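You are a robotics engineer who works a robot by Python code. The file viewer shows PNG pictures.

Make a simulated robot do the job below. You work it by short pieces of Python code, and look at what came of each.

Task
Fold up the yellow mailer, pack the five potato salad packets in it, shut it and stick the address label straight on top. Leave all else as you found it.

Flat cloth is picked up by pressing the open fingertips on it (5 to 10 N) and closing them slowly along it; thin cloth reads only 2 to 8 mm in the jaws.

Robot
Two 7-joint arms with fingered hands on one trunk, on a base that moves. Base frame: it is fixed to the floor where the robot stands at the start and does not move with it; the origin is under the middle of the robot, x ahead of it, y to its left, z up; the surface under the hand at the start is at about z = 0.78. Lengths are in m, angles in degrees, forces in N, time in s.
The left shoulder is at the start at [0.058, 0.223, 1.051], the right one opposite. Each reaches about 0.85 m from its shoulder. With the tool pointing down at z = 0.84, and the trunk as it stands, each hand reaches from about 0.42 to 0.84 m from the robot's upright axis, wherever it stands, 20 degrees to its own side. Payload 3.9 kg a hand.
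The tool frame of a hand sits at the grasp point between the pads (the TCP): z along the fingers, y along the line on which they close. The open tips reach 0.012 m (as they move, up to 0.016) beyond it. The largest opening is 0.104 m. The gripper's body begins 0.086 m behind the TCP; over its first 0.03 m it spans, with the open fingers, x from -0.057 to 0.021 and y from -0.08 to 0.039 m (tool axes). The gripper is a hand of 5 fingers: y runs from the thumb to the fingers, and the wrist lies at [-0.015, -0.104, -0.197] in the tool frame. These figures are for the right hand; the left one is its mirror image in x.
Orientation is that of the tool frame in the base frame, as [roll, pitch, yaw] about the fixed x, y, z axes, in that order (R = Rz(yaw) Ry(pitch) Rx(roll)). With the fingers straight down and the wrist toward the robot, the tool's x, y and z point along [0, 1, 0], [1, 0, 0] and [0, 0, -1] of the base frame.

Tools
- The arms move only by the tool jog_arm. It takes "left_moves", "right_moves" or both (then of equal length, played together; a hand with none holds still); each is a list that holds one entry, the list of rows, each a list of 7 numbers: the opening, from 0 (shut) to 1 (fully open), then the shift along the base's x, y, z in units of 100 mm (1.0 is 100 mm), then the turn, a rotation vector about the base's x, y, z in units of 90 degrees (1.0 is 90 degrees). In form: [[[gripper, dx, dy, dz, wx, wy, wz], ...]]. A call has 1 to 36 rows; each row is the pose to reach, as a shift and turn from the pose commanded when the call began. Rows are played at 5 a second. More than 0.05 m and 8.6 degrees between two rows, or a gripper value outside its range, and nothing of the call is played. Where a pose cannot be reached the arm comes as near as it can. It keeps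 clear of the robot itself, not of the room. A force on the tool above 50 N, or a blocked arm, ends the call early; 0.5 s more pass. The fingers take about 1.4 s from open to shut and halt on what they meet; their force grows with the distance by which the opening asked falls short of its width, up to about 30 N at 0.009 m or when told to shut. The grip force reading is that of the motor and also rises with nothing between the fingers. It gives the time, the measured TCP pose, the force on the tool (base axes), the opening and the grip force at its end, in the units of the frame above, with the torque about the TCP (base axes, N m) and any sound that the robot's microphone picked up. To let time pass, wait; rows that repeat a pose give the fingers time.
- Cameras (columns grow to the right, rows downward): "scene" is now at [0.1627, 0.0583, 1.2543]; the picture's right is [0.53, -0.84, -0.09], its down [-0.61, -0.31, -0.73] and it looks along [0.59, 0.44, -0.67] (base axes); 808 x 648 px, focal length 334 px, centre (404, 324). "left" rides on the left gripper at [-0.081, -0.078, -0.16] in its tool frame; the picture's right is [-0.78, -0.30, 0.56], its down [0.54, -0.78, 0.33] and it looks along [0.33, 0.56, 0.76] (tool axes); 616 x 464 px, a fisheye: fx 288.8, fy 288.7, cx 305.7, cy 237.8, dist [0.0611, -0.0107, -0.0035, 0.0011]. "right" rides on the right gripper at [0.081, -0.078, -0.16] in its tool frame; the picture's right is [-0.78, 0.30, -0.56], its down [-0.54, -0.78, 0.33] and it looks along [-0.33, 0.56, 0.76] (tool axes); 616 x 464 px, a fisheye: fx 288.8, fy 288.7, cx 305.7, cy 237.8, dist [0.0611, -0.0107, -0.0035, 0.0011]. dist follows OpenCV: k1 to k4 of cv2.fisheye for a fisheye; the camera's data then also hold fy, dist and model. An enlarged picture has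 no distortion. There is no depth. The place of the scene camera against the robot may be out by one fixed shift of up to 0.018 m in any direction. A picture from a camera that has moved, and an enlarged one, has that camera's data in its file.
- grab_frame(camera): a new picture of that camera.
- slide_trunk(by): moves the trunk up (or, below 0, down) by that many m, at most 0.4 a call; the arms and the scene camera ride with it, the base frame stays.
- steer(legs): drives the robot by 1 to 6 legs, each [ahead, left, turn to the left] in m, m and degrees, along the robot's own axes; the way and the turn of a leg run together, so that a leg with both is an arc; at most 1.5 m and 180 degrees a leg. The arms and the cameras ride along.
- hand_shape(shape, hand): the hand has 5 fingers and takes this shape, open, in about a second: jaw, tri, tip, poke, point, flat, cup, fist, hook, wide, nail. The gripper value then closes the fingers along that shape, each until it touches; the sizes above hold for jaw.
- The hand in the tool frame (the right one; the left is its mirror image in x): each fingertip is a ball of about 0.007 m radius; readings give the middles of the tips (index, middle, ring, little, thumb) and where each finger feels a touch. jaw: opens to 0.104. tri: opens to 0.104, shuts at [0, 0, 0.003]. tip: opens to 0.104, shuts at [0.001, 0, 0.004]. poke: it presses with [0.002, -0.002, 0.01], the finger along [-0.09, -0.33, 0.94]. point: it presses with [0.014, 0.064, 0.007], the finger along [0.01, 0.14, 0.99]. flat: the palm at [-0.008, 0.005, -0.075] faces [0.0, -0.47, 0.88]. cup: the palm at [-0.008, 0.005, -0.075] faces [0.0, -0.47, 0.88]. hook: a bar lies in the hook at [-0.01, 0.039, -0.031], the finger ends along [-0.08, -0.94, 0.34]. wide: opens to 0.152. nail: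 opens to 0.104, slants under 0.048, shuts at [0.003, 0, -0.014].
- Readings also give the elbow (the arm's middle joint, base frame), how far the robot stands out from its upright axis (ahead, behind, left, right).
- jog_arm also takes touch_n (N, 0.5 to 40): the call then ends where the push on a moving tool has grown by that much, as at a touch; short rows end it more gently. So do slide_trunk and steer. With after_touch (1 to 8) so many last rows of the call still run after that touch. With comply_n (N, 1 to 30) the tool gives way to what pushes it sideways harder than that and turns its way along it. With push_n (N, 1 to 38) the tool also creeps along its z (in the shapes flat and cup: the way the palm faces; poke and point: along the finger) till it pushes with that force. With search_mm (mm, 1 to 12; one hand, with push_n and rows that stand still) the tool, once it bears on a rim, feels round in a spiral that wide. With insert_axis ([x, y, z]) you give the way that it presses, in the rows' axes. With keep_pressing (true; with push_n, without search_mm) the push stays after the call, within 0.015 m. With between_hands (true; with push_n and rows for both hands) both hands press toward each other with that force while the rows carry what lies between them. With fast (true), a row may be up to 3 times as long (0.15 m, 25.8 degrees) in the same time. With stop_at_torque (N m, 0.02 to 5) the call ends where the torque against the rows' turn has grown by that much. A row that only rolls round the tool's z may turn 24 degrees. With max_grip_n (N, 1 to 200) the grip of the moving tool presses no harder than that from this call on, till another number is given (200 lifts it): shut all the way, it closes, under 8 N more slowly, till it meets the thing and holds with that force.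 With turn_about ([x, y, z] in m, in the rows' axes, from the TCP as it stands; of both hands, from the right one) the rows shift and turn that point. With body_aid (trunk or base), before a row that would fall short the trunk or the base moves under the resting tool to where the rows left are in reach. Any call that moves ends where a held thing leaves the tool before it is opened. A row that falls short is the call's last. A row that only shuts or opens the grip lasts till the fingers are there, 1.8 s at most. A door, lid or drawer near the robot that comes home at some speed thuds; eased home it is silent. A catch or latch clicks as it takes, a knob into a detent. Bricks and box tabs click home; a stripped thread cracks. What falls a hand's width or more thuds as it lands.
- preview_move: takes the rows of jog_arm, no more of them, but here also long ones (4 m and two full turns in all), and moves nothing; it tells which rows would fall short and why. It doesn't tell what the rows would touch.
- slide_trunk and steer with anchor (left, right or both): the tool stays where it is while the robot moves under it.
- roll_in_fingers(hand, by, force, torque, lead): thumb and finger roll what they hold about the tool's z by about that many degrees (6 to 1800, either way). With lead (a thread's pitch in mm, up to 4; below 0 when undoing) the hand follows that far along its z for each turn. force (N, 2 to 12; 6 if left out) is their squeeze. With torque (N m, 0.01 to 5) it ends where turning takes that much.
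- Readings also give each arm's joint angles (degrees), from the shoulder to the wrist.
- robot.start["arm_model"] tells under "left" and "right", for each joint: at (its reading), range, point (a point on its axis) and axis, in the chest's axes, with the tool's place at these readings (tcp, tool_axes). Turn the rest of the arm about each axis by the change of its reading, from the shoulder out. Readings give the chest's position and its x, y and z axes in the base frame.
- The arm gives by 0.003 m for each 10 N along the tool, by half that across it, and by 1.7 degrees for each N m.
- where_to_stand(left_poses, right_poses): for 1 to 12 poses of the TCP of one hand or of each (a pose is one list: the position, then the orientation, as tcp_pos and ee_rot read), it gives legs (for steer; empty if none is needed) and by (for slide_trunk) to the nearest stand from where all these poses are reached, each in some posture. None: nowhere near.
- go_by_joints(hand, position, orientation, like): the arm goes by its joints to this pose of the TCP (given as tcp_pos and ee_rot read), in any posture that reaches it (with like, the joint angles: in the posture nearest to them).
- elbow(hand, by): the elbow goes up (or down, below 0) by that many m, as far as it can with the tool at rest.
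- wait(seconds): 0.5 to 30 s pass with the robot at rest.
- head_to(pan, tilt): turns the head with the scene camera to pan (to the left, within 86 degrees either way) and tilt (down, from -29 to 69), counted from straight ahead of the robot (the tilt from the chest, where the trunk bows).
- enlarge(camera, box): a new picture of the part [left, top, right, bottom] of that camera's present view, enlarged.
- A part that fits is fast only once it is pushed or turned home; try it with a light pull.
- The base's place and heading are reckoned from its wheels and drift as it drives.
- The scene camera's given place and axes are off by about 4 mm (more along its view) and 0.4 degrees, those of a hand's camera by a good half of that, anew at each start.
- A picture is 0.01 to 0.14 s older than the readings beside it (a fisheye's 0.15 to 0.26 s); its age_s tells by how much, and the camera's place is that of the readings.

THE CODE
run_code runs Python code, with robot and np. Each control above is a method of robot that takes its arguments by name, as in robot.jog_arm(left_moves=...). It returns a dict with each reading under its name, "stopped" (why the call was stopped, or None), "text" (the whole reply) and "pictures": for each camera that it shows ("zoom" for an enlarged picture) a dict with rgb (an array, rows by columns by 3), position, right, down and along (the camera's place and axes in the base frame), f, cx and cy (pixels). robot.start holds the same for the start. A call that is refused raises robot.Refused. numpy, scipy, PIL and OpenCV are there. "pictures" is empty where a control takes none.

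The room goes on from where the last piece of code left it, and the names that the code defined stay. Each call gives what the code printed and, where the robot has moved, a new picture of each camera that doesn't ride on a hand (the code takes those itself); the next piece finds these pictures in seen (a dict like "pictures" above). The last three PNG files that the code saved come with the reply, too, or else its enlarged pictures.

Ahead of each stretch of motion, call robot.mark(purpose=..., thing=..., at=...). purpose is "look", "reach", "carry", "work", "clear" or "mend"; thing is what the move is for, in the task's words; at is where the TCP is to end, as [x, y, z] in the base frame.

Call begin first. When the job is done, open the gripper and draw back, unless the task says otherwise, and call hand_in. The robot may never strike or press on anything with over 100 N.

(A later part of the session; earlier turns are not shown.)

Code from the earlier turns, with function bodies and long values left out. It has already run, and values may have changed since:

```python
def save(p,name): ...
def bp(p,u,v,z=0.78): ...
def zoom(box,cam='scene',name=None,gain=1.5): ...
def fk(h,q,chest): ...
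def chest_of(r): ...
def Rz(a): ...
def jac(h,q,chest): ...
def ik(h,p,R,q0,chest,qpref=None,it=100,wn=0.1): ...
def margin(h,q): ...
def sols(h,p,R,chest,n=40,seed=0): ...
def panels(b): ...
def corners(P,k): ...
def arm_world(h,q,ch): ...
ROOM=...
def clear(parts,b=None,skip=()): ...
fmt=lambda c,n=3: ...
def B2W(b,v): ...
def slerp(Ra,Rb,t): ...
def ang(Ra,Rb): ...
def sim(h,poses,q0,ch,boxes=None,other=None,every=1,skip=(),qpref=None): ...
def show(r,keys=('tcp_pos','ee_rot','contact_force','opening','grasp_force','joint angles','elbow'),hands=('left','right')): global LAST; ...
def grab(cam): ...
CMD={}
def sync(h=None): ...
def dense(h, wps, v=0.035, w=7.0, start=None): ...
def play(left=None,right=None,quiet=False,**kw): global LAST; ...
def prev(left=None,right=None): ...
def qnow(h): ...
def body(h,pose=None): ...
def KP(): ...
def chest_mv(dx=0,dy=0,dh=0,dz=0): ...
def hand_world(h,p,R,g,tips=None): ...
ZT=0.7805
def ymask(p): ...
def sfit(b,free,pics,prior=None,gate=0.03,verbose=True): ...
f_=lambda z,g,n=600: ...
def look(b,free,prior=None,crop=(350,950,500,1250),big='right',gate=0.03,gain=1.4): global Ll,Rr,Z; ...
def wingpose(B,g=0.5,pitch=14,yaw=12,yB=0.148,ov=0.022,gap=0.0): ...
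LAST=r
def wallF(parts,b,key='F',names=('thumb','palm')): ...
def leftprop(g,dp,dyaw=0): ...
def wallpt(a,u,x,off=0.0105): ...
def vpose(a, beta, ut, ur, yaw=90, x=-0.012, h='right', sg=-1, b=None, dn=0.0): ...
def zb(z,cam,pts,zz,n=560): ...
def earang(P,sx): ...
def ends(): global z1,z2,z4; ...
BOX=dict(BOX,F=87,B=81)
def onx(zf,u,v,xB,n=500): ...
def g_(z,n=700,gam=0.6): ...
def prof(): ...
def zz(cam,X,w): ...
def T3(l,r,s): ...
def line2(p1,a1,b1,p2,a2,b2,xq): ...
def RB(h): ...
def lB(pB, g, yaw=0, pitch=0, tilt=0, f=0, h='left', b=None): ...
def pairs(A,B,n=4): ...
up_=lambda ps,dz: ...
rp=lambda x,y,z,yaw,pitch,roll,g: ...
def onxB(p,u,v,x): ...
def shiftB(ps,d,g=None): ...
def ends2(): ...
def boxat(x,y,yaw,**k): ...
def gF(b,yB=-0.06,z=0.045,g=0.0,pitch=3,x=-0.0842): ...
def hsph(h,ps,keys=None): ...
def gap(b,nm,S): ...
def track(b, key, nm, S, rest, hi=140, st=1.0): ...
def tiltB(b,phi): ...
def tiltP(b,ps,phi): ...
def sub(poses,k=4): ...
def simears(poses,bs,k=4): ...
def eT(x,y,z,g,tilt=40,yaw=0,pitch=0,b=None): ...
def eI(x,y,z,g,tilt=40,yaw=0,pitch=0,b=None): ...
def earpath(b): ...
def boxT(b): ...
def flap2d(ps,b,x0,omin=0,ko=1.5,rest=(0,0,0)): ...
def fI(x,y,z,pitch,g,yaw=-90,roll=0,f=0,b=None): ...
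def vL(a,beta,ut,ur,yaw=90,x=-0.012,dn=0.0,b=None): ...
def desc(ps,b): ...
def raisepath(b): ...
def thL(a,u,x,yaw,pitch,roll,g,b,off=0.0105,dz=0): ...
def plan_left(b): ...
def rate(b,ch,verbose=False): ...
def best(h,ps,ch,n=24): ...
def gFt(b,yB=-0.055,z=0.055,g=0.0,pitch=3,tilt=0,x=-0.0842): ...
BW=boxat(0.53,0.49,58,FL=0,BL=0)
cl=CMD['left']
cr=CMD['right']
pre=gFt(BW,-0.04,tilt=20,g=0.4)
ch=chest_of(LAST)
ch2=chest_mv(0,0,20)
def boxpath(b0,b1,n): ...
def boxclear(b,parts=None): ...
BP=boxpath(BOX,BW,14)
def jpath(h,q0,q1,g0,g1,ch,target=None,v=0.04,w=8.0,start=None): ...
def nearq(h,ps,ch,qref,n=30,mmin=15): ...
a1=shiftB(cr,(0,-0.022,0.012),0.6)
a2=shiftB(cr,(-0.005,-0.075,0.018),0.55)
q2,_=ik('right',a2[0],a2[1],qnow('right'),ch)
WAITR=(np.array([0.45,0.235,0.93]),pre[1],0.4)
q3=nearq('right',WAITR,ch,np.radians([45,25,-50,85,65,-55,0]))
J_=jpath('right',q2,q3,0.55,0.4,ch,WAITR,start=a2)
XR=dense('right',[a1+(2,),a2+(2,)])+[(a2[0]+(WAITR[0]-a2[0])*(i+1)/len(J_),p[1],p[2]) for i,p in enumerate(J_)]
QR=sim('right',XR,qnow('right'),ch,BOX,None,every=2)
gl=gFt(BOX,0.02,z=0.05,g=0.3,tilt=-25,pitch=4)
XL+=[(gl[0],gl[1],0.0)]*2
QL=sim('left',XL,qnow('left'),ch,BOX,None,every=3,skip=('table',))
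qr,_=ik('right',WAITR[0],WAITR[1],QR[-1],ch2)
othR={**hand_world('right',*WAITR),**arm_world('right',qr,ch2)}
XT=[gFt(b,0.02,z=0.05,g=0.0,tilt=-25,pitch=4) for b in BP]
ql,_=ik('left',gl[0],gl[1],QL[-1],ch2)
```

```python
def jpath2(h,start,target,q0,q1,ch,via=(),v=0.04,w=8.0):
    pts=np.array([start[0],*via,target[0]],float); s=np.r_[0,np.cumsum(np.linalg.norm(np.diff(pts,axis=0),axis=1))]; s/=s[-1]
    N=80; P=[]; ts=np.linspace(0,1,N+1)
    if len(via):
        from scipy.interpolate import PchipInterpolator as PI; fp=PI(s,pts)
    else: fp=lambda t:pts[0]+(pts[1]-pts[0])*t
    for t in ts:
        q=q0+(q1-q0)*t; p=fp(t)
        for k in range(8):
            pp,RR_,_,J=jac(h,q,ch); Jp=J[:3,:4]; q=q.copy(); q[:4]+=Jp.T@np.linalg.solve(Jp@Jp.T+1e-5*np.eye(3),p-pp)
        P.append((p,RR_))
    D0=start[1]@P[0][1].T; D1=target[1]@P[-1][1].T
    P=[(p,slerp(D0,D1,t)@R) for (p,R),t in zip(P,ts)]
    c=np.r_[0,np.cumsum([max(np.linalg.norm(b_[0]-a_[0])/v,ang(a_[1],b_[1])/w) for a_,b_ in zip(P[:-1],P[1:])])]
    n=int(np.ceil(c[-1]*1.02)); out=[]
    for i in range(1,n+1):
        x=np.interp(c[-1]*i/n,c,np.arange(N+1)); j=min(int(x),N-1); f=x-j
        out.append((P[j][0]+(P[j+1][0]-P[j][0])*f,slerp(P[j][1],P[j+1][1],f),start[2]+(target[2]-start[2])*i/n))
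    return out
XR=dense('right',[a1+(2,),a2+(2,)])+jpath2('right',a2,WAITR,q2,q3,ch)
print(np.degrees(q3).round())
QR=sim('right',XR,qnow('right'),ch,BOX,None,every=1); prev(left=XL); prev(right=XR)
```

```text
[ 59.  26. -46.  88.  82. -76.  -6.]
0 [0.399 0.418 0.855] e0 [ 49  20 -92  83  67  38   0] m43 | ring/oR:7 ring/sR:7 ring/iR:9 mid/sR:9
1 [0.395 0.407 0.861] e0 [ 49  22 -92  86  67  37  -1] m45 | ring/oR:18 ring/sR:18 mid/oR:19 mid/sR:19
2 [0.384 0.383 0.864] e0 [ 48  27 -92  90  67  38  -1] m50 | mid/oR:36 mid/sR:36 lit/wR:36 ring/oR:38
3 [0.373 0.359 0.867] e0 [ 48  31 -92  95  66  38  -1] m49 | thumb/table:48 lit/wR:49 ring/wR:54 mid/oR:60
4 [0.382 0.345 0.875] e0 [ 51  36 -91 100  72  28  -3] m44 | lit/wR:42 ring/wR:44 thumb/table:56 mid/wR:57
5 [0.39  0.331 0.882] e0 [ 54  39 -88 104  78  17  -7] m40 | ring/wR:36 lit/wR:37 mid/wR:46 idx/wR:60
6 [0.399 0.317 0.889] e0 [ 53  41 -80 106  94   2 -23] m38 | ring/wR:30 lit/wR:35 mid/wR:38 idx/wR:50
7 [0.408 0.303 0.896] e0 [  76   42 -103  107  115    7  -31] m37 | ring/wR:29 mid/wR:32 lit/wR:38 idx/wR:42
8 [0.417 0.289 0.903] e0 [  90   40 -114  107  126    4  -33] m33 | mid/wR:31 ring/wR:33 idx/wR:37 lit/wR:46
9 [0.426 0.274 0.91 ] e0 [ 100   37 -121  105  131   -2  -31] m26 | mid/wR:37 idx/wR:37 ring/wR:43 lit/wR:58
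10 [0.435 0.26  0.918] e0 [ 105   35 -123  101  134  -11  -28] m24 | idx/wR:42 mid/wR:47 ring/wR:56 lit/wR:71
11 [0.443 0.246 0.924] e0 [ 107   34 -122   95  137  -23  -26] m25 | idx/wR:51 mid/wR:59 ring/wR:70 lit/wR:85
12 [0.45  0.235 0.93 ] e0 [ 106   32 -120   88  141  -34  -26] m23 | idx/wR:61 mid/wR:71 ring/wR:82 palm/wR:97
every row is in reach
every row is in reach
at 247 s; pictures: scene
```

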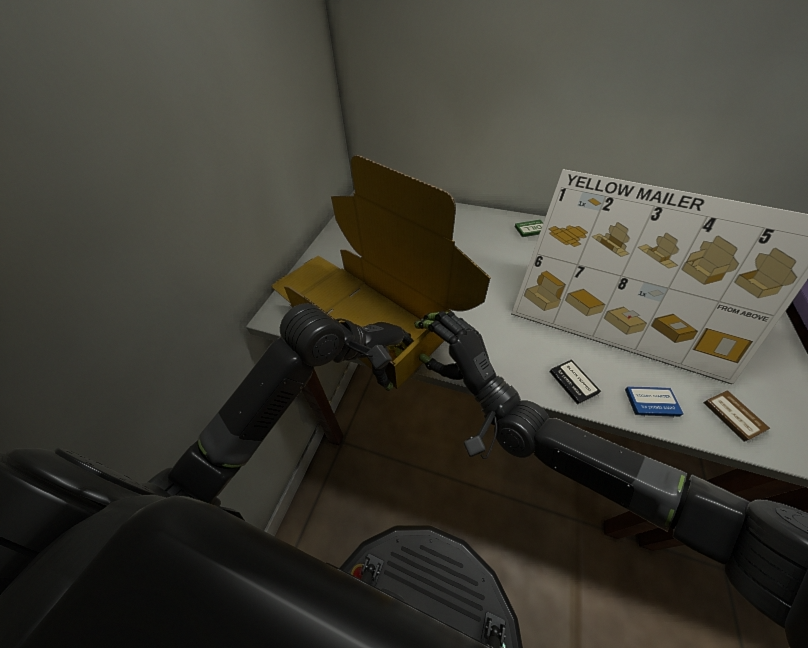

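```python
robot.mark(purpose='reach',thing='yellow mailer: front wall, to turn the box',at=[float(v) for v in gl[0]])
r=play(left=XL,right=XR,quiet=True,max_grip_n=20); show(r)
b=look(BOX,['x','y','yaw','F','B','lid'],crop=(250,950,450,1200) if False else (300,900,500,1250),big='left')
za=zz('scene',B2W(BOX,(0.08,-0.125,0.06)),26); zb_=zz('scene',B2W(BOX,(-0.08,-0.125,0.05)),26); zc=zz('left',B2W(BOX,(0,-0.12,0.02)),70)
save(np.hstack([f_(za,1.8,640),f_(zb_,1.8,640),f_(zc,2.2,640)]),'c.png')
```

```text
t 250.8 stopped: None
  left tcp_pos [0.3746, 0.5915, 0.8321] ee_rot [176.1, 25.0, 70.9] contact [0.4, 0.0, 1.3] opening 0.0 grasp_f 19.6 joint a [3.5, 39.3, 13.2, 105.8, 73.0, -76.1, -7.1] elbow [0.0051, 0.7083, 0.9068]
  right tcp_pos [0.4486, 0.2344, 0.9297] ee_rot [176.7, -20.2, 148.3] contact [0.0, 0.3, 0.2] opening 0.0423 grasp_f 0.0 joint a [105.0, 33.2, -117.3, 88.9, 137.7, -35.0, -23.6] elbow [0.2637, -0.1162, 1.2037]
  > left_touch: [[-0.0063, -0.0007, 0.0046], [0.0107, -0.0009, 0.0032], -, [0.0435, -0.0009, -0.012], [0.0, -0.0044, 0.0033]]
  > left joints allow a turn about the tool's z of: [160.0, -170.0]
  > right joints allow a turn about the tool's z of: [30.0, -90.0]
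sfit {'x': '0.4425±0.6', 'y': '0.5389±0.6', 'yaw': '-17.7±0.2', 'F': '91.4±1.1', 'B': '91.3±0.9', 'lid': '-0.0±1.4'} n [207, 316, 197] med 1.0 in2mm 69%
left [[-0.076, 0.023, 0.049], [-0.076, 0.037, 0.041], [-0.076, 0.055, 0.038], [-0.077, 0.073, 0.042], [-0.089, 0.029, 0.046]]
right [[0.099, -0.258, 0.147], [0.114, -0.264, 0.141], [0.13, -0.267, 0.138], [0.149, -0.269, 0.145], [0.09, -0.316, 0.142]]
at 251 s; pictures: scene, a.png, b.png, c.png
```

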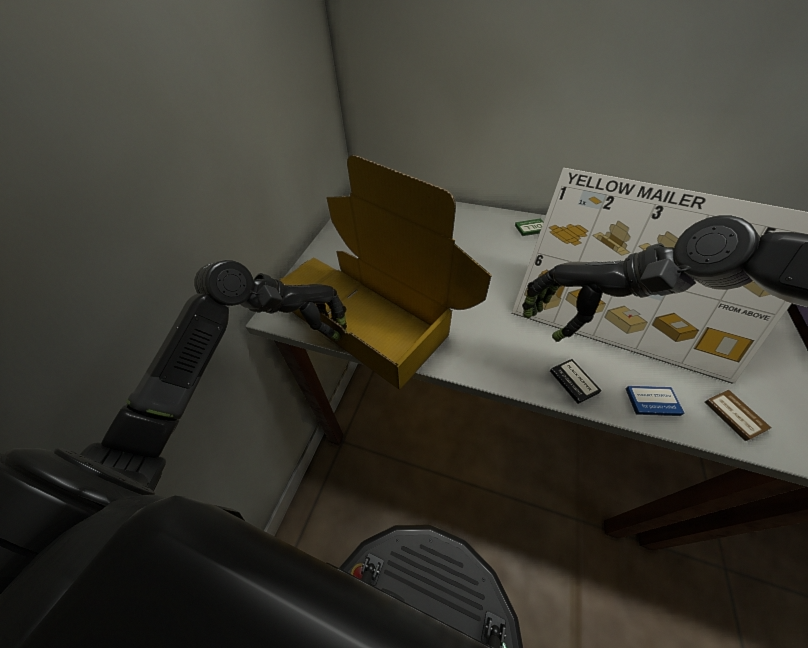

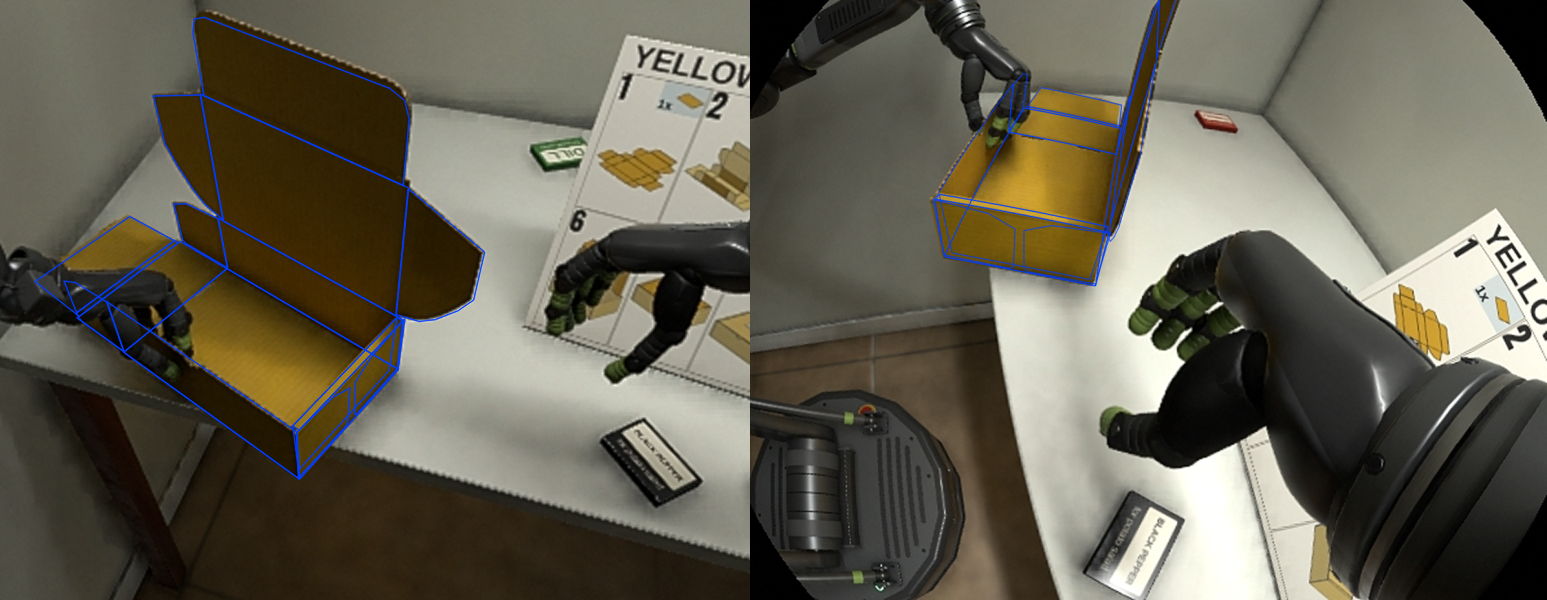

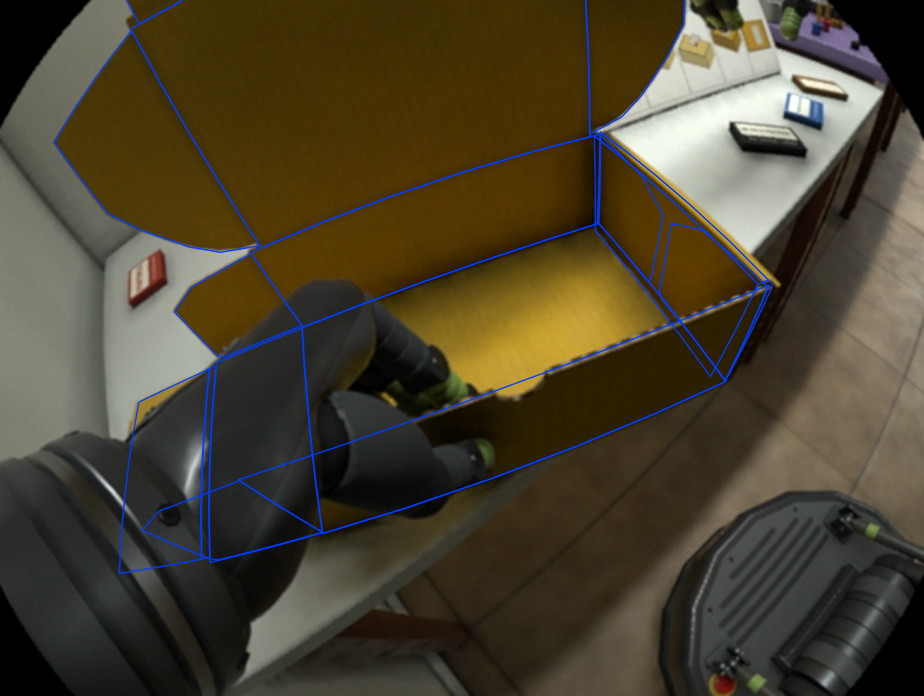

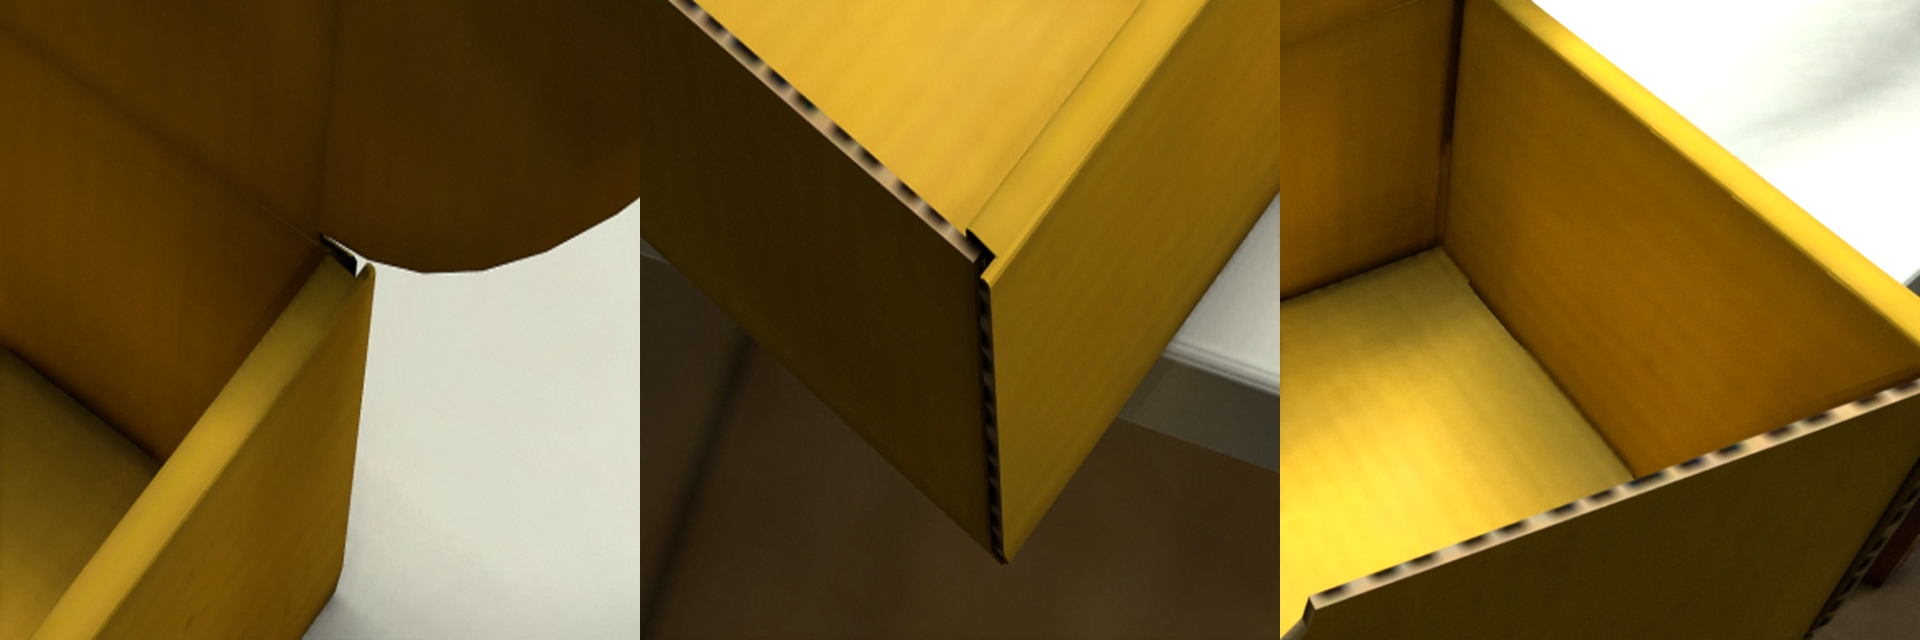

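```python
BOX.update(b); BOX.update(F=90,B=90.5,lid=0)
robot.mark(purpose='carry',thing='yellow mailer: turn it so the left flap overhangs',at=[0.468,0.429,0.833])
r=robot.steer(legs=[[0,0,20]],anchor='both'); show(r); print(r['robot x, y, heading']); sync()
```

```text
t 254.2 stopped: None
  left tcp_pos [0.3718, 0.595, 0.8318] ee_rot [176.3, 25.0, 71.5] contact [-0.3, 0.3, 0.7] opening 0.0 grasp_f 20.2 joint a [31.6, 26.0, -14.5, 89.2, 67.0, -79.6, -12.3] elbow [0.008, 0.6776, 0.9047]
  right tcp_pos [0.4485, 0.239, 0.9289] ee_rot [176.7, -19.9, 148.9] contact [-0.1, -0.9, 0.8] opening 0.0421 grasp_f 0.0 joint a [118.8, 61.5, -133.0, 108.2, 125.5, -28.2, -11.9] elbow [0.301, -0.1376, 1.2181]
  > left_touch: [[-0.0069, -0.0013, 0.0037], [0.0095, -0.0005, 0.0033], -, [0.0425, -0.0018, -0.0126], [-0.0003, -0.0044, 0.0033]]
[-0.0442, 0.2753, 20.0]
at 254 s; pictures: scene
```

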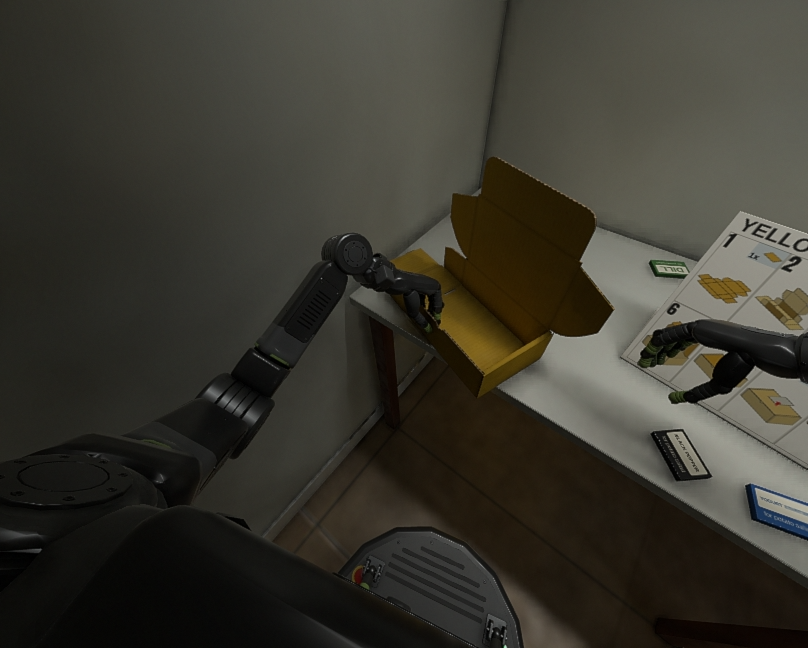

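```python
Z=grab('scene'); Ll=grab('left'); Rr=grab('right')
b0=sfit(dict(BOX,x=BOX['x']-0.002,y=BOX['y']+0.0035,yaw=BOX['yaw']+0.6),['x','y','yaw'],[Z,Ll,Rr],gate=0.03); BOX.update(b0)
def withbox(ps,b0,b1):
    Q_=Rz(b1['yaw']-b0['yaw']); c0=np.array([b0['x'],b0['y'],0]); c1=np.array([b1['x'],b1['y'],0]); return (c1+Q_@(ps[0]-c0),Q_@ps[1],ps[2])
BW=boxat(0.53,0.49,58); BP=boxpath(BOX,BW,13)
XT=[withbox(CMD['left'],BOX,b) for b in BP]
print([boxclear(b) for b in BP[::2]])
sim('left',XT,qnow('left'),chest_of(LAST),BP,body('right'),every=4,skip=('F','table')); prev(left=XT)
```

```text
sfit {'x': '0.4417±0.5', 'y': '0.5411±0.6', 'yaw': '-15.6±0.2'} n [214, 319, 195] med 1.4 in2mm 67%
['box/wall:19 box/card:135', 'box/wall:43 box/card:114', 'box/wall:57 box/card:86', 'box/wall:65 box/card:77', 'box/wall:78 box/card:91', 'box/card:68 box/wall:102', 'box/card:67 box/wall:137']
0 [0.371 0.579 0.832] e0 [ 29  25 -14  94  62 -77  -5] m38 | lit/FL:16 palm/FL:20 ring/base:30 mid/base:33 | other idx/idx:307
4 [0.383 0.512 0.832] e0 [ 21  16 -19 110  32 -74  27] m34 | lit/FL:16 palm/FL:20 ring/base:30 mid/base:33 | other idx/idx:252
8 [0.413 0.47  0.832] e0 [ 19   2 -26 110  -1 -78  49] m25 | lit/FL:16 palm/FL:20 ring/base:30 mid/base:33 | other cam/idx:173
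12 [0.459 0.438 0.832] e0 [ 23 -13 -30  96 -30 -82  70] m10 | lit/FL:16 palm/FL:20 ring/base:30 mid/base:33 | other cam/idx:86
every row is in reach
at 254 s; pictures: scene
```

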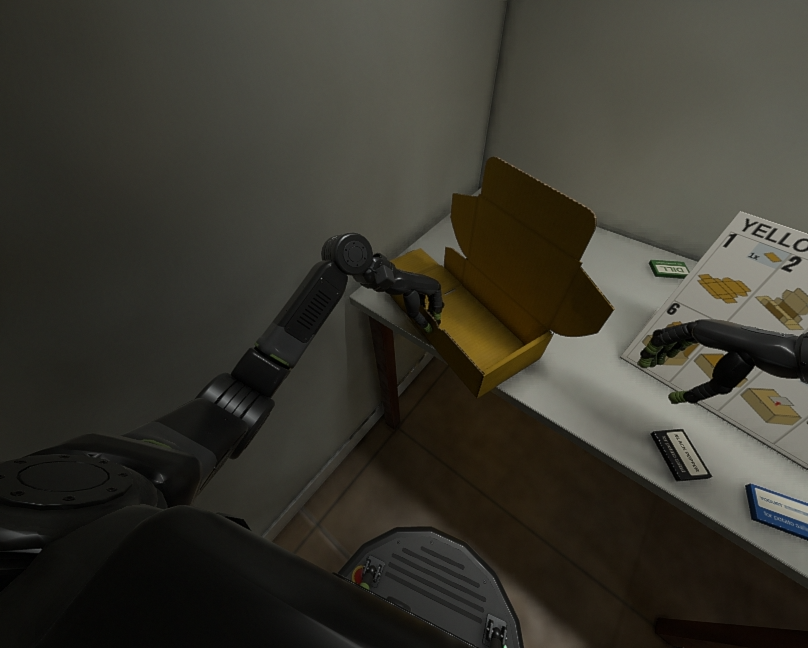

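```python
XT=[(p+[0,0,0.002*min(1,(i+1)/2,(len(XT)-1-i)/2)],R,g) for i,(p,R,g) in enumerate(XT)]
robot.mark(purpose='carry',thing='yellow mailer: turn it so the left flap overhangs',at=[float(v) for v in XT[-1][0]])
r=play(left=XT,quiet=True); show(r)
b=look(BW,['x','y','yaw','F','B','lid'],crop=(300,900,700,1450),big='left')
```

```text
t 257.8 stopped: None
  left tcp_pos [0.4604, 0.4399, 0.8328] ee_rot [176.5, 25.0, 144.9] contact [-0.6, -1.2, -0.4] opening 0.0 grasp_f 19.9 joint a [33.5, 0.8, -45.8, 96.6, -14.9, -89.3, 87.6] elbow [0.0748, 0.5423, 0.8848]
  right tcp_pos [0.4493, 0.238, 0.9301] ee_rot [176.6, -20.0, 149.0] contact [-1.3, 0.0, 0.2] opening 0.0421 grasp_f 0.0 joint a [118.8, 61.4, -133.0, 108.1, 125.5, -28.2, -11.8] elbow [0.3021, -0.1372, 1.217]
  > left_touch: [[-0.007, -0.0017, 0.0044], [0.0109, -0.0005, 0.0037], -, [0.0426, -0.0005, -0.0127], [0.0, -0.0028, 0.0032]]
  > left joints allow a turn about the tool's z of: [100.0, -30.0]
sfit {'x': '0.5318±0.7', 'y': '0.4911±0.6', 'yaw': '57.5±0.3', 'F': '87.8±1.5', 'B': '90.9±1.0', 'lid': '0.1±1.5'} n [185, 253, 149] med 0.9 in2mm 74%
left [[-0.079, 0.025, 0.049], [-0.077, 0.04, 0.042], [-0.075, 0.058, 0.04], [-0.076, 0.076, 0.043], [-0.09, 0.032, 0.046]]
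right [[-0.229, -0.059, 0.147], [-0.23, -0.075, 0.142], [-0.229, -0.091, 0.139], [-0.226, -0.11, 0.146], [-0.286, -0.065, 0.143]]
at 258 s; pictures: scene, a.png, b.png
```

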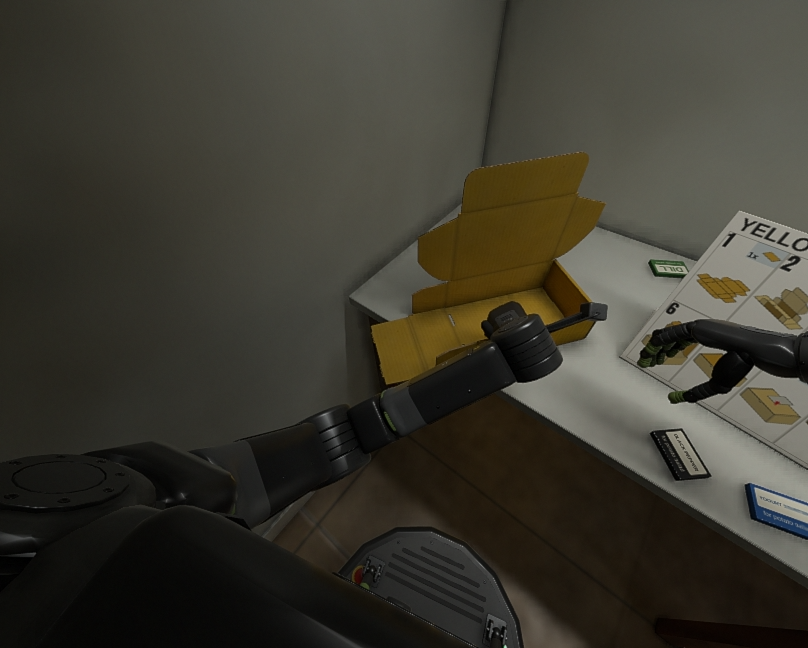

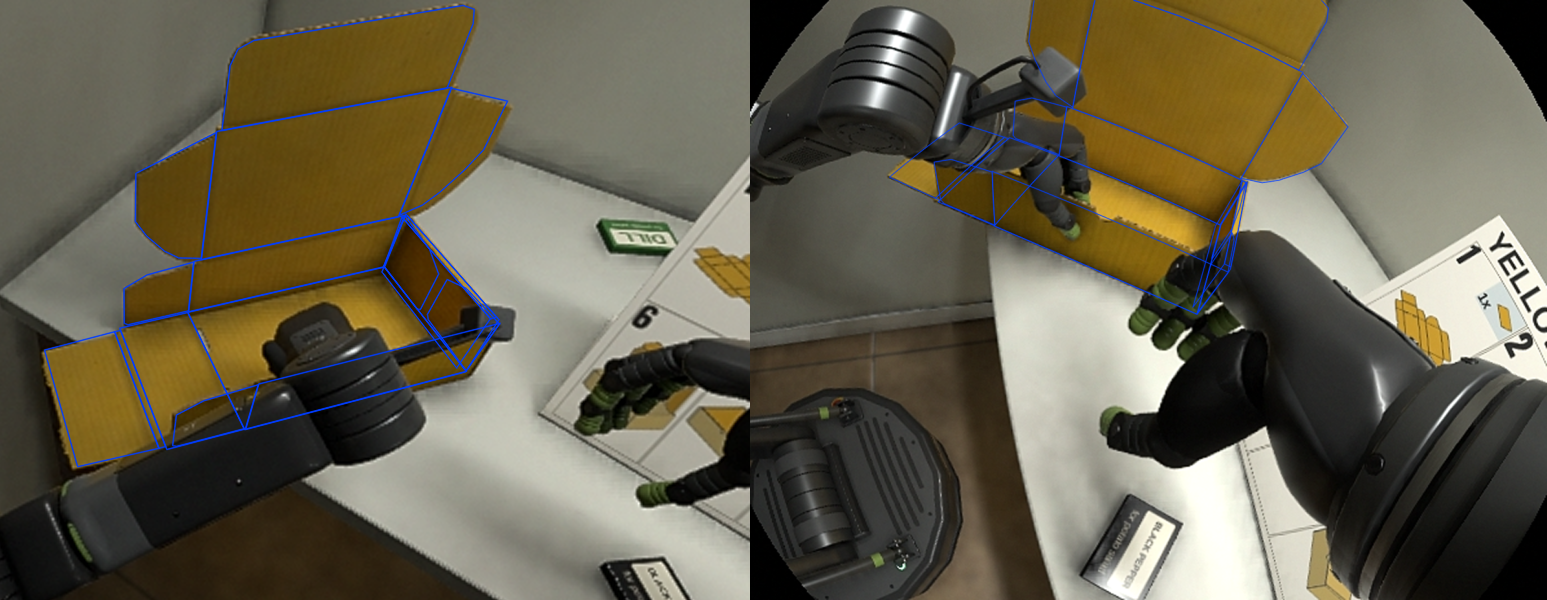

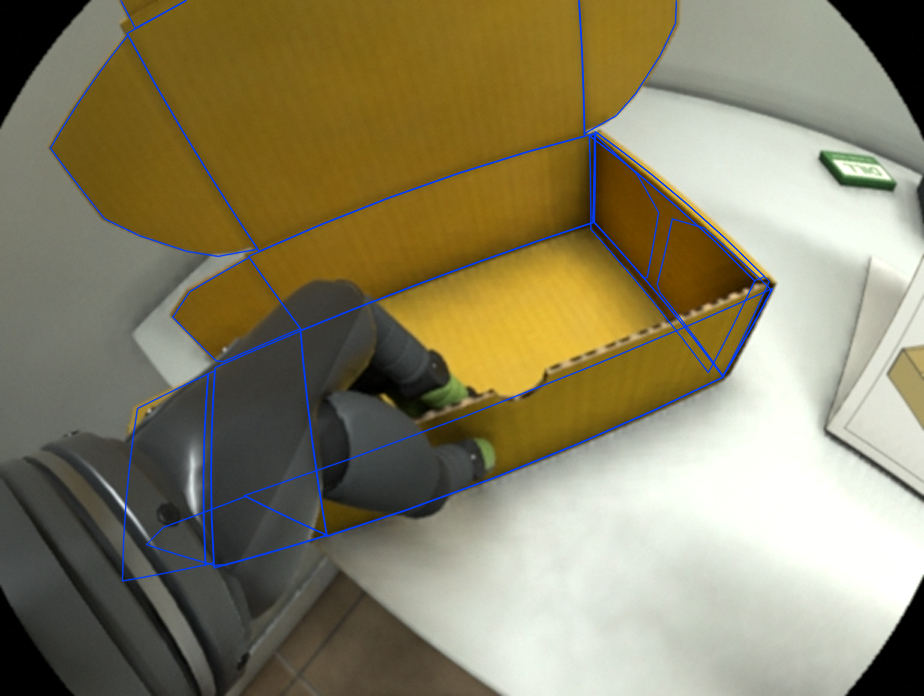

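```python
BOX.update(x=0.531,y=0.491,yaw=57.5,F=90,B=90.5,lid=0,FL=0,BL=0)
im=Z['rgb'].astype(float).sum(2); E=[]
for u in range(520,760,30):
    col=im[:,u]; v0=int(390+(u-497)*0.64); w=col[v0-22:v0+22]; gr=np.diff(w); j=int(np.argmin(gr)); E.append(bp(Z,u,v0-22+j+0.5,ZT))
E=np.array(E); print(np.round(E,3)); print(np.round(bp(Z,349,296,ZT),3)); print('old edge x',np.round(ROOM['edge'][0]+ROOM['edge'][1]*E[:,1],3))
z=zoom([340,280,540,440],'scene'); save(g_(z,900),'a.png')
```

```text
[[0.373 0.376 0.78 ]
 [0.375 0.317 0.78 ]
 [0.381 0.265 0.78 ]
 [0.382 0.215 0.78 ]
 [0.384 0.168 0.78 ]
 [0.388 0.125 0.78 ]
 [0.391 0.085 0.78 ]
 [0.391 0.047 0.78 ]]
[0.35  0.822 0.78 ]
old edge x [0.372 0.375 0.378 0.381 0.384 0.386 0.389 0.391]
at 258 s; pictures: a.png
```

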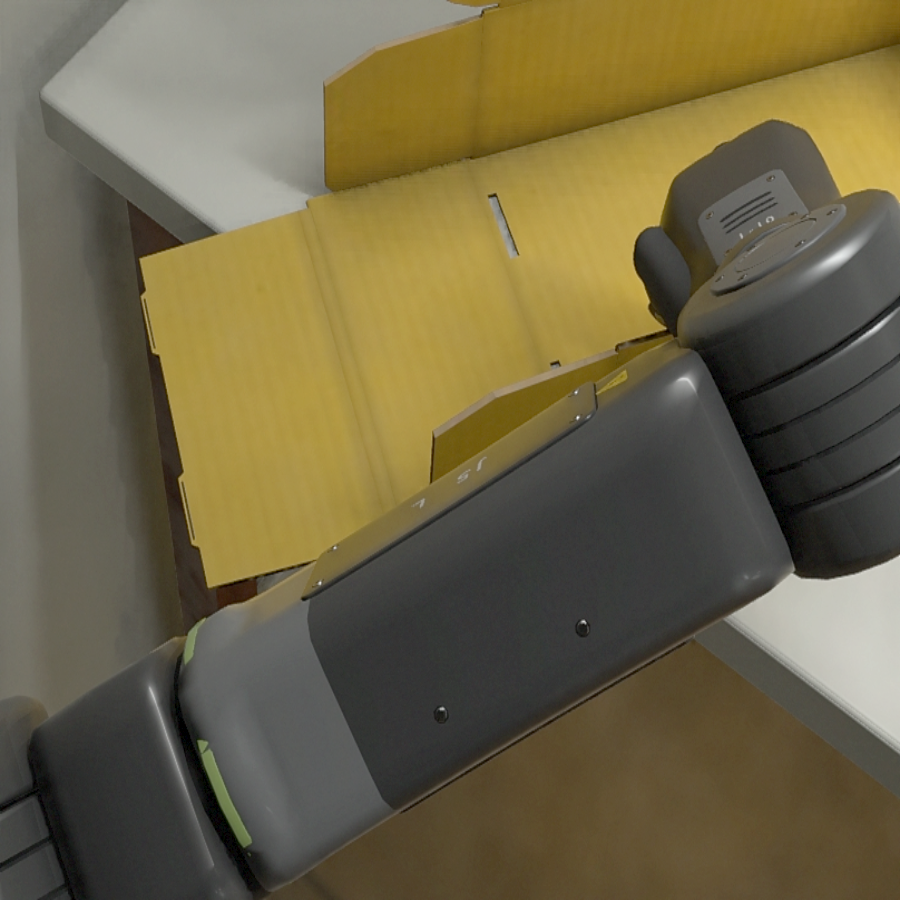

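```python
BW=BOX; ch=chest_of(LAST); cl=CMD['left']
EP=earpath(BOX)
XL=dense('left',[(cl[0],cl[1],0.3,2),EP[0]+(5,)])
gr=gFt(BOX,-0.040,z=0.052,tilt=18,g=0.35,pitch=3)
XR=dense('right',[CMD['right']+(1,),gFt(BOX,-0.055,z=0.120,tilt=18,g=0.35,pitch=3,x=-0.088)+(6,),gr+(3,),(None,None,0.0,2)])
XLp=XL+[XL[-1]]*(len(XR)-len(XL))
QL=sim('left',XLp,qnow('left'),ch,BOX,None,every=2,skip=('table',))
oL=[{**hand_world('left',*p),**arm_world('left',q,ch)} for p,q in zip(XLp,QL)]
QR=sim('right',XR,qnow('right'),ch,BOX,oL,every=1,skip=('table',)); prev(right=XR); prev(left=XL)
```

```text
0 [0.459 0.438 0.832] e0 [ 33   1 -46  96 -15 -89  88] m24 | lit/F:5 idx/F:6 mid/F:7 thumb/F:7
2 [0.435 0.457 0.832] e0 [ 29   5 -44 104 -14 -88  88] m27 | lit/FL:8 lit/F:10 thumb/F:14 palm/FL:14
4 [0.388 0.496 0.832] e0 [ 20  15 -39 116 -10 -83  90] m28 | thumb/F:11 thumb/FL:11 lit/FL:18 ring/FL:22
6 [0.341 0.534 0.833] e0 [ 10  26 -33 126  -5 -74  94] m18 | thumb/FL:8 ring/oL:24 ring/sL:24 ring/iL:26
8 [0.341 0.534 0.833] e0 [ 10  26 -33 126  -5 -74  94] m18 | thumb/FL:8 ring/oL:24 ring/sL:24 ring/iL:26
10 [0.341 0.534 0.833] e0 [ 10  26 -33 126  -5 -74  94] m18 | thumb/FL:8 ring/oL:24 ring/sL:24 ring/iL:26
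11 [0.341 0.534 0.833] e0 [ 10  26 -33 126  -5 -74  94] m18 | thumb/FL:8 ring/oL:24 ring/sL:24 ring/iL:26
0 [0.448 0.239 0.929] e0 [ 119   61 -133  108  125  -28  -11] m14 | lit/card:133 ring/card:143 ring/F:146 mid/F:148 | other idx/cam:86
1 [0.462 0.264 0.925] e0 [ 116   56 -132  104  127  -26  -11] m15 | ring/F:120 lit/card:121 mid/F:121 ring/oR:124 | other idx/cam:80
2 [0.476 0.288 0.92 ] e0 [ 114   51 -130  100  128  -25  -10] m17 | ring/F:93 mid/F:95 lit/F:98 idx/F:98 | other idx/cam:115
3 [0.489 0.313 0.916] e0 [ 111   46 -129   96  129  -24   -9] m18 | ring/F:68 mid/F:69 idx/F:73 lit/F:74 | other cam/cam:149
4 [0.503 0.338 0.912] e0 [ 109   41 -127   91  130  -24   -9] m20 | ring/F:44 mid/F:46 idx/F:51 lit/F:52 | other cam/cam:167
5 [0.517 0.363 0.907] e0 [ 107   36 -125   85  132  -25  -10] m22 | ring/F:28 mid/F:30 idx/F:35 lit/F:37 | other cam/cam:192
6 [0.53  0.387 0.903] e0 [ 104   32 -124   79  133  -26  -10] m23 | ring/F:30 mid/F:31 idx/F:36 lit/sR:36 | other cam/cam:222
7 [0.527 0.391 0.88 ] e0 [ 102   31 -124   78  132  -24  -11] m23 | mid/F:16 ring/F:16 idx/F:19 lit/F:21 | other cam/cam:212
8 [0.523 0.395 0.858] e0 [  99   30 -124   77  132  -22  -11] m23 | idx/F:15 mid/F:15 lit/F:15 ring/F:16 | other cam/cam:203
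9 [0.519 0.398 0.835] e0 [  96   29 -124   76  132  -20  -12] m23 | lit/sR:13 lit/iR:13 lit/F:13 idx/F:16 | other idx/idx:197
10 [0.519 0.398 0.835] e0 [  96   29 -124   76  132  -20  -12] m23 | idx/F:7 mid/F:7 ring/F:8 lit/F:8 | other cam/cam:197
11 [0.519 0.398 0.835] e0 [  96   29 -124   76  132  -20  -12] m23 | idx/F:-2 mid/F:-2 ring/F:-1 lit/F:0 | other cam/cam:197
every row is in reach
every row is in reach
at 258 s; pictures: scene
```

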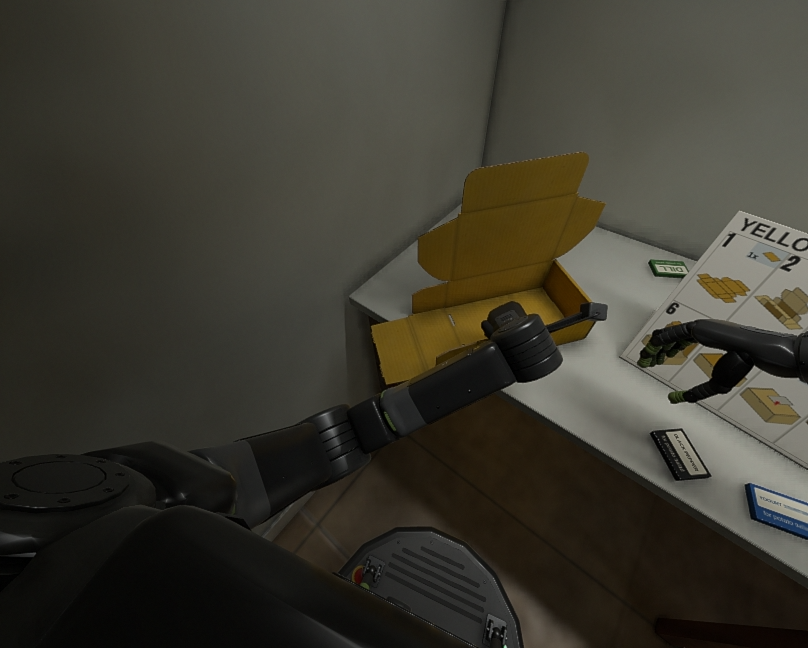

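```python
robot.mark(purpose='reach',thing='yellow mailer: front wall (right hand) and left ears (left hand)',at=[float(v) for v in gr[0]])
r=play(left=XL,right=XR,quiet=True,max_grip_n=30); show(r)
b=look(BOX,['x','y','yaw','B','lid'],crop=(300,900,700,1450),big='left')
```

```text
t 264.5 stopped: None
  left tcp_pos [0.3405, 0.5363, 0.835] ee_rot [-180.0, 39.9, 147.5] contact [1.3, -0.1, 1.0] opening 0.0504 grasp_f 0.1 joint a [12.8, 28.5, -35.8, 126.1, -4.6, -75.2, 97.6] elbow [-0.0858, 0.6518, 0.8705]
  right tcp_pos [0.5205, 0.3997, 0.8383] ee_rot [176.7, -18.0, 147.8] contact [-0.6, -0.2, 0.0] opening 0.0002 grasp_f 29.9 joint a [93.0, 31.1, -117.3, 76.6, 121.7, -22.9, -6.6] elbow [0.3797, 0.028, 1.1488]
  > left_mean force: [-0.08, -0.09, -0.02]
  > right_mean force: [-0.03, -0.04, -0.09]
  > right_touch: [[0.0073, 0.002, 0.004], [-0.0102, -0.0009, 0.0029], [-0.0267, -0.0023, 0.0002], [-0.0423, -0.0034, -0.0138], [0.0015, -0.0027, 0.0018]]
  > left joints allow a turn about the tool's z of: [350.0, -50.0]
  > right joints allow a turn about the tool's z of: [10.0, -60.0]
sfit {'x': '0.5389±0.8', 'y': '0.4918±0.5', 'yaw': '52.6±0.3', 'B': '92.1±0.9', 'lid': '-2.0±1.3'} n [227, 268, 282] med 1.2 in2mm 62%
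left [[-0.052, 0.18, 0.053], [-0.053, 0.194, 0.042], [-0.053, 0.21, 0.034], [-0.052, 0.228, 0.035], [-0.118, 0.18, 0.049]]
right [[-0.079, -0.034, 0.054], [-0.079, -0.05, 0.049], [-0.078, -0.067, 0.047], [-0.079, -0.084, 0.054], [-0.092, -0.041, 0.052]]
at 265 s; pictures: scene, a.png, b.png
```

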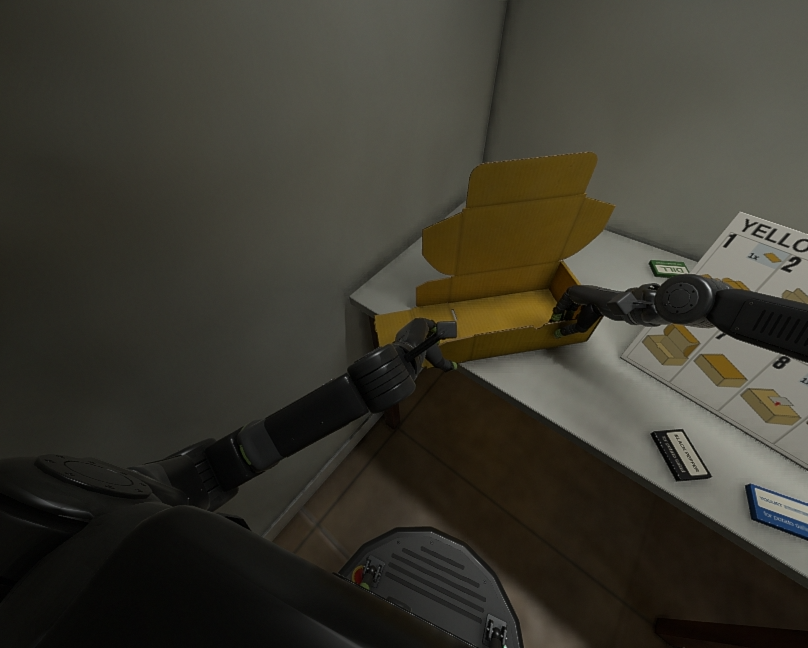

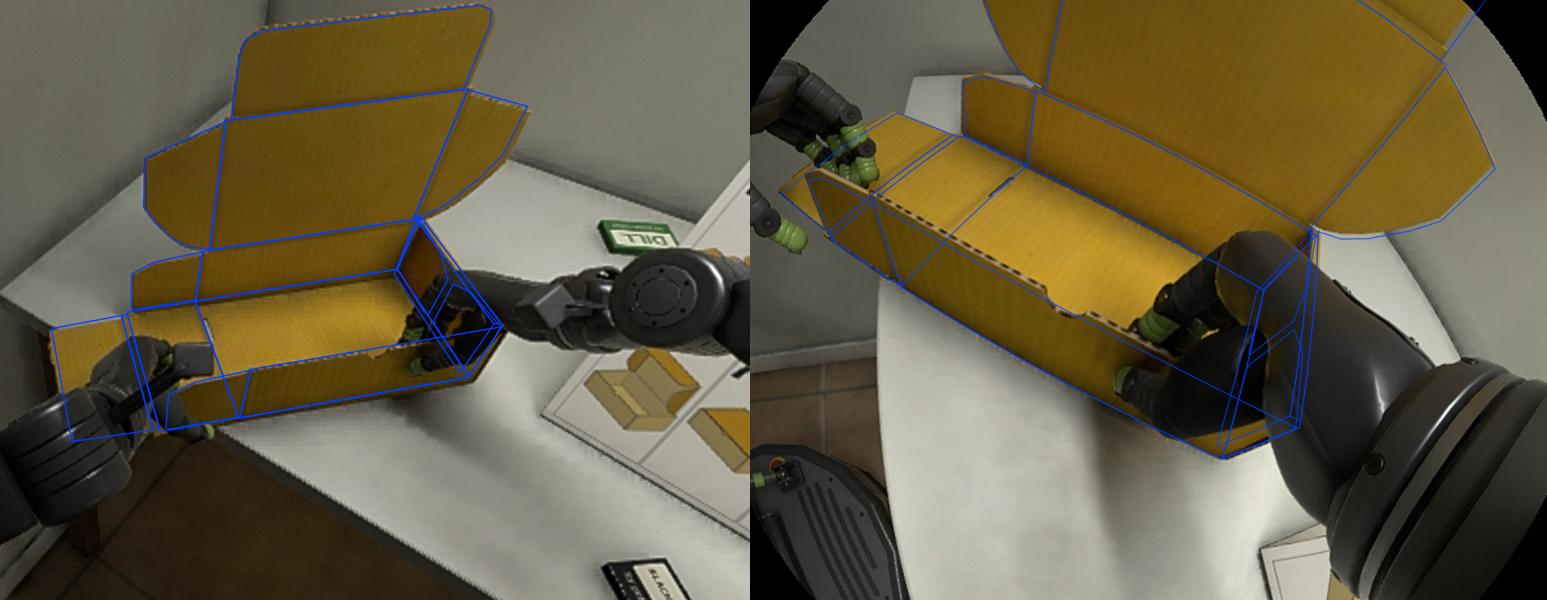

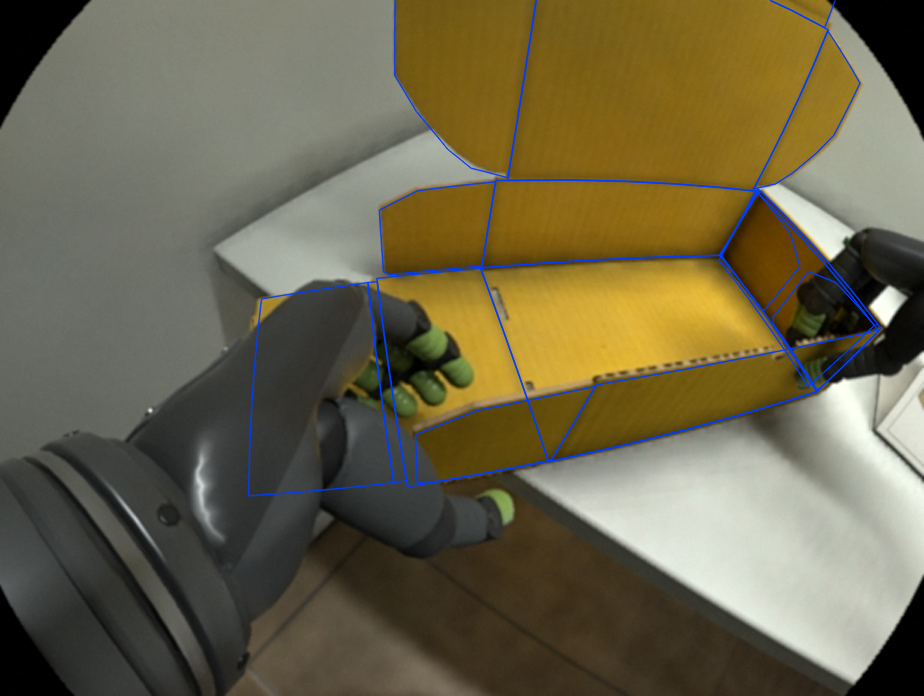

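```python
BOX.update(x=0.5389,y=0.4918,yaw=52.6,B=91,lid=-1); sync(); BW=BOX
EP=earpath(BOX)
XE=dense('left',EP,v=0.022)
res=simears(XE,BOX); print([(round(b['FL']),round(b['BL'])) for b,w in res])
QL=sim('left',XE,qnow('left'),chest_of(LAST),[b for b,w in res],body('right'),every=4,skip=('FL','BL','table'))
prev(left=XE)
```

```text
[(0, 0), (11, 0), (30, 0), (46, 0), (61, 0), (77, 0), (93, 0), (114, 0), (92, 0), (71, 0), (55, 0), (52, 0), (52, 0), (52, 0), (52, 0), (52, 0), (52, 0), (52, 2), (52, 14), (52, 29), (58, 60), (70, 75), (84, 89), (98, 104)]
0 [0.353 0.551 0.833] e0 [ 15  33 -34 123   4 -68  94] m21 | ring/oL:24 ring/sL:24 ring/iL:26 lit/iL:26 | other idx/idx:200
4 [0.402 0.579 0.833] e0 [ 22  31 -34 112   9 -65  90] m32 | ring/oL:24 lit/oL:26 lit/sL:26 lit/iL:28 | other thumb/idx:183
8 [0.432 0.573 0.833] e0 [ 27  27 -35 107   9 -64  89] m37 | ring/oL:24 lit/oL:26 mid/oL:32 idx/wL:33 | other thumb/idx:158
12 [0.38  0.632 0.829] e0 [ 19  39 -29 112  16 -58  89] m32 | ring/iL:20 lit/iL:24 ring/sL:25 mid/iL:28 | other thumb/idx:234
16 [0.397 0.652 0.824] e0 [ 22  39 -30 107  19 -55  86] m37 | ring/iL:24 lit/iL:26 ring/sL:27 mid/oL:28 | other thumb/idx:235
20 [0.407 0.595 0.83 ] e0 [ 23  32 -33 110  11 -62  89] m34 | ring/oL:21 lit/sL:23 lit/oL:23 lit/iL:24 | other thumb/idx:189
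23 [0.436 0.57  0.837] e0 [ 28  26 -35 106   9 -65  89] m38 | ring/oL:28 lit/oL:30 idx/wL:31 thumb/F:35 | other thumb/idx:152
every row is in reach
at 265 s; pictures: scene
```

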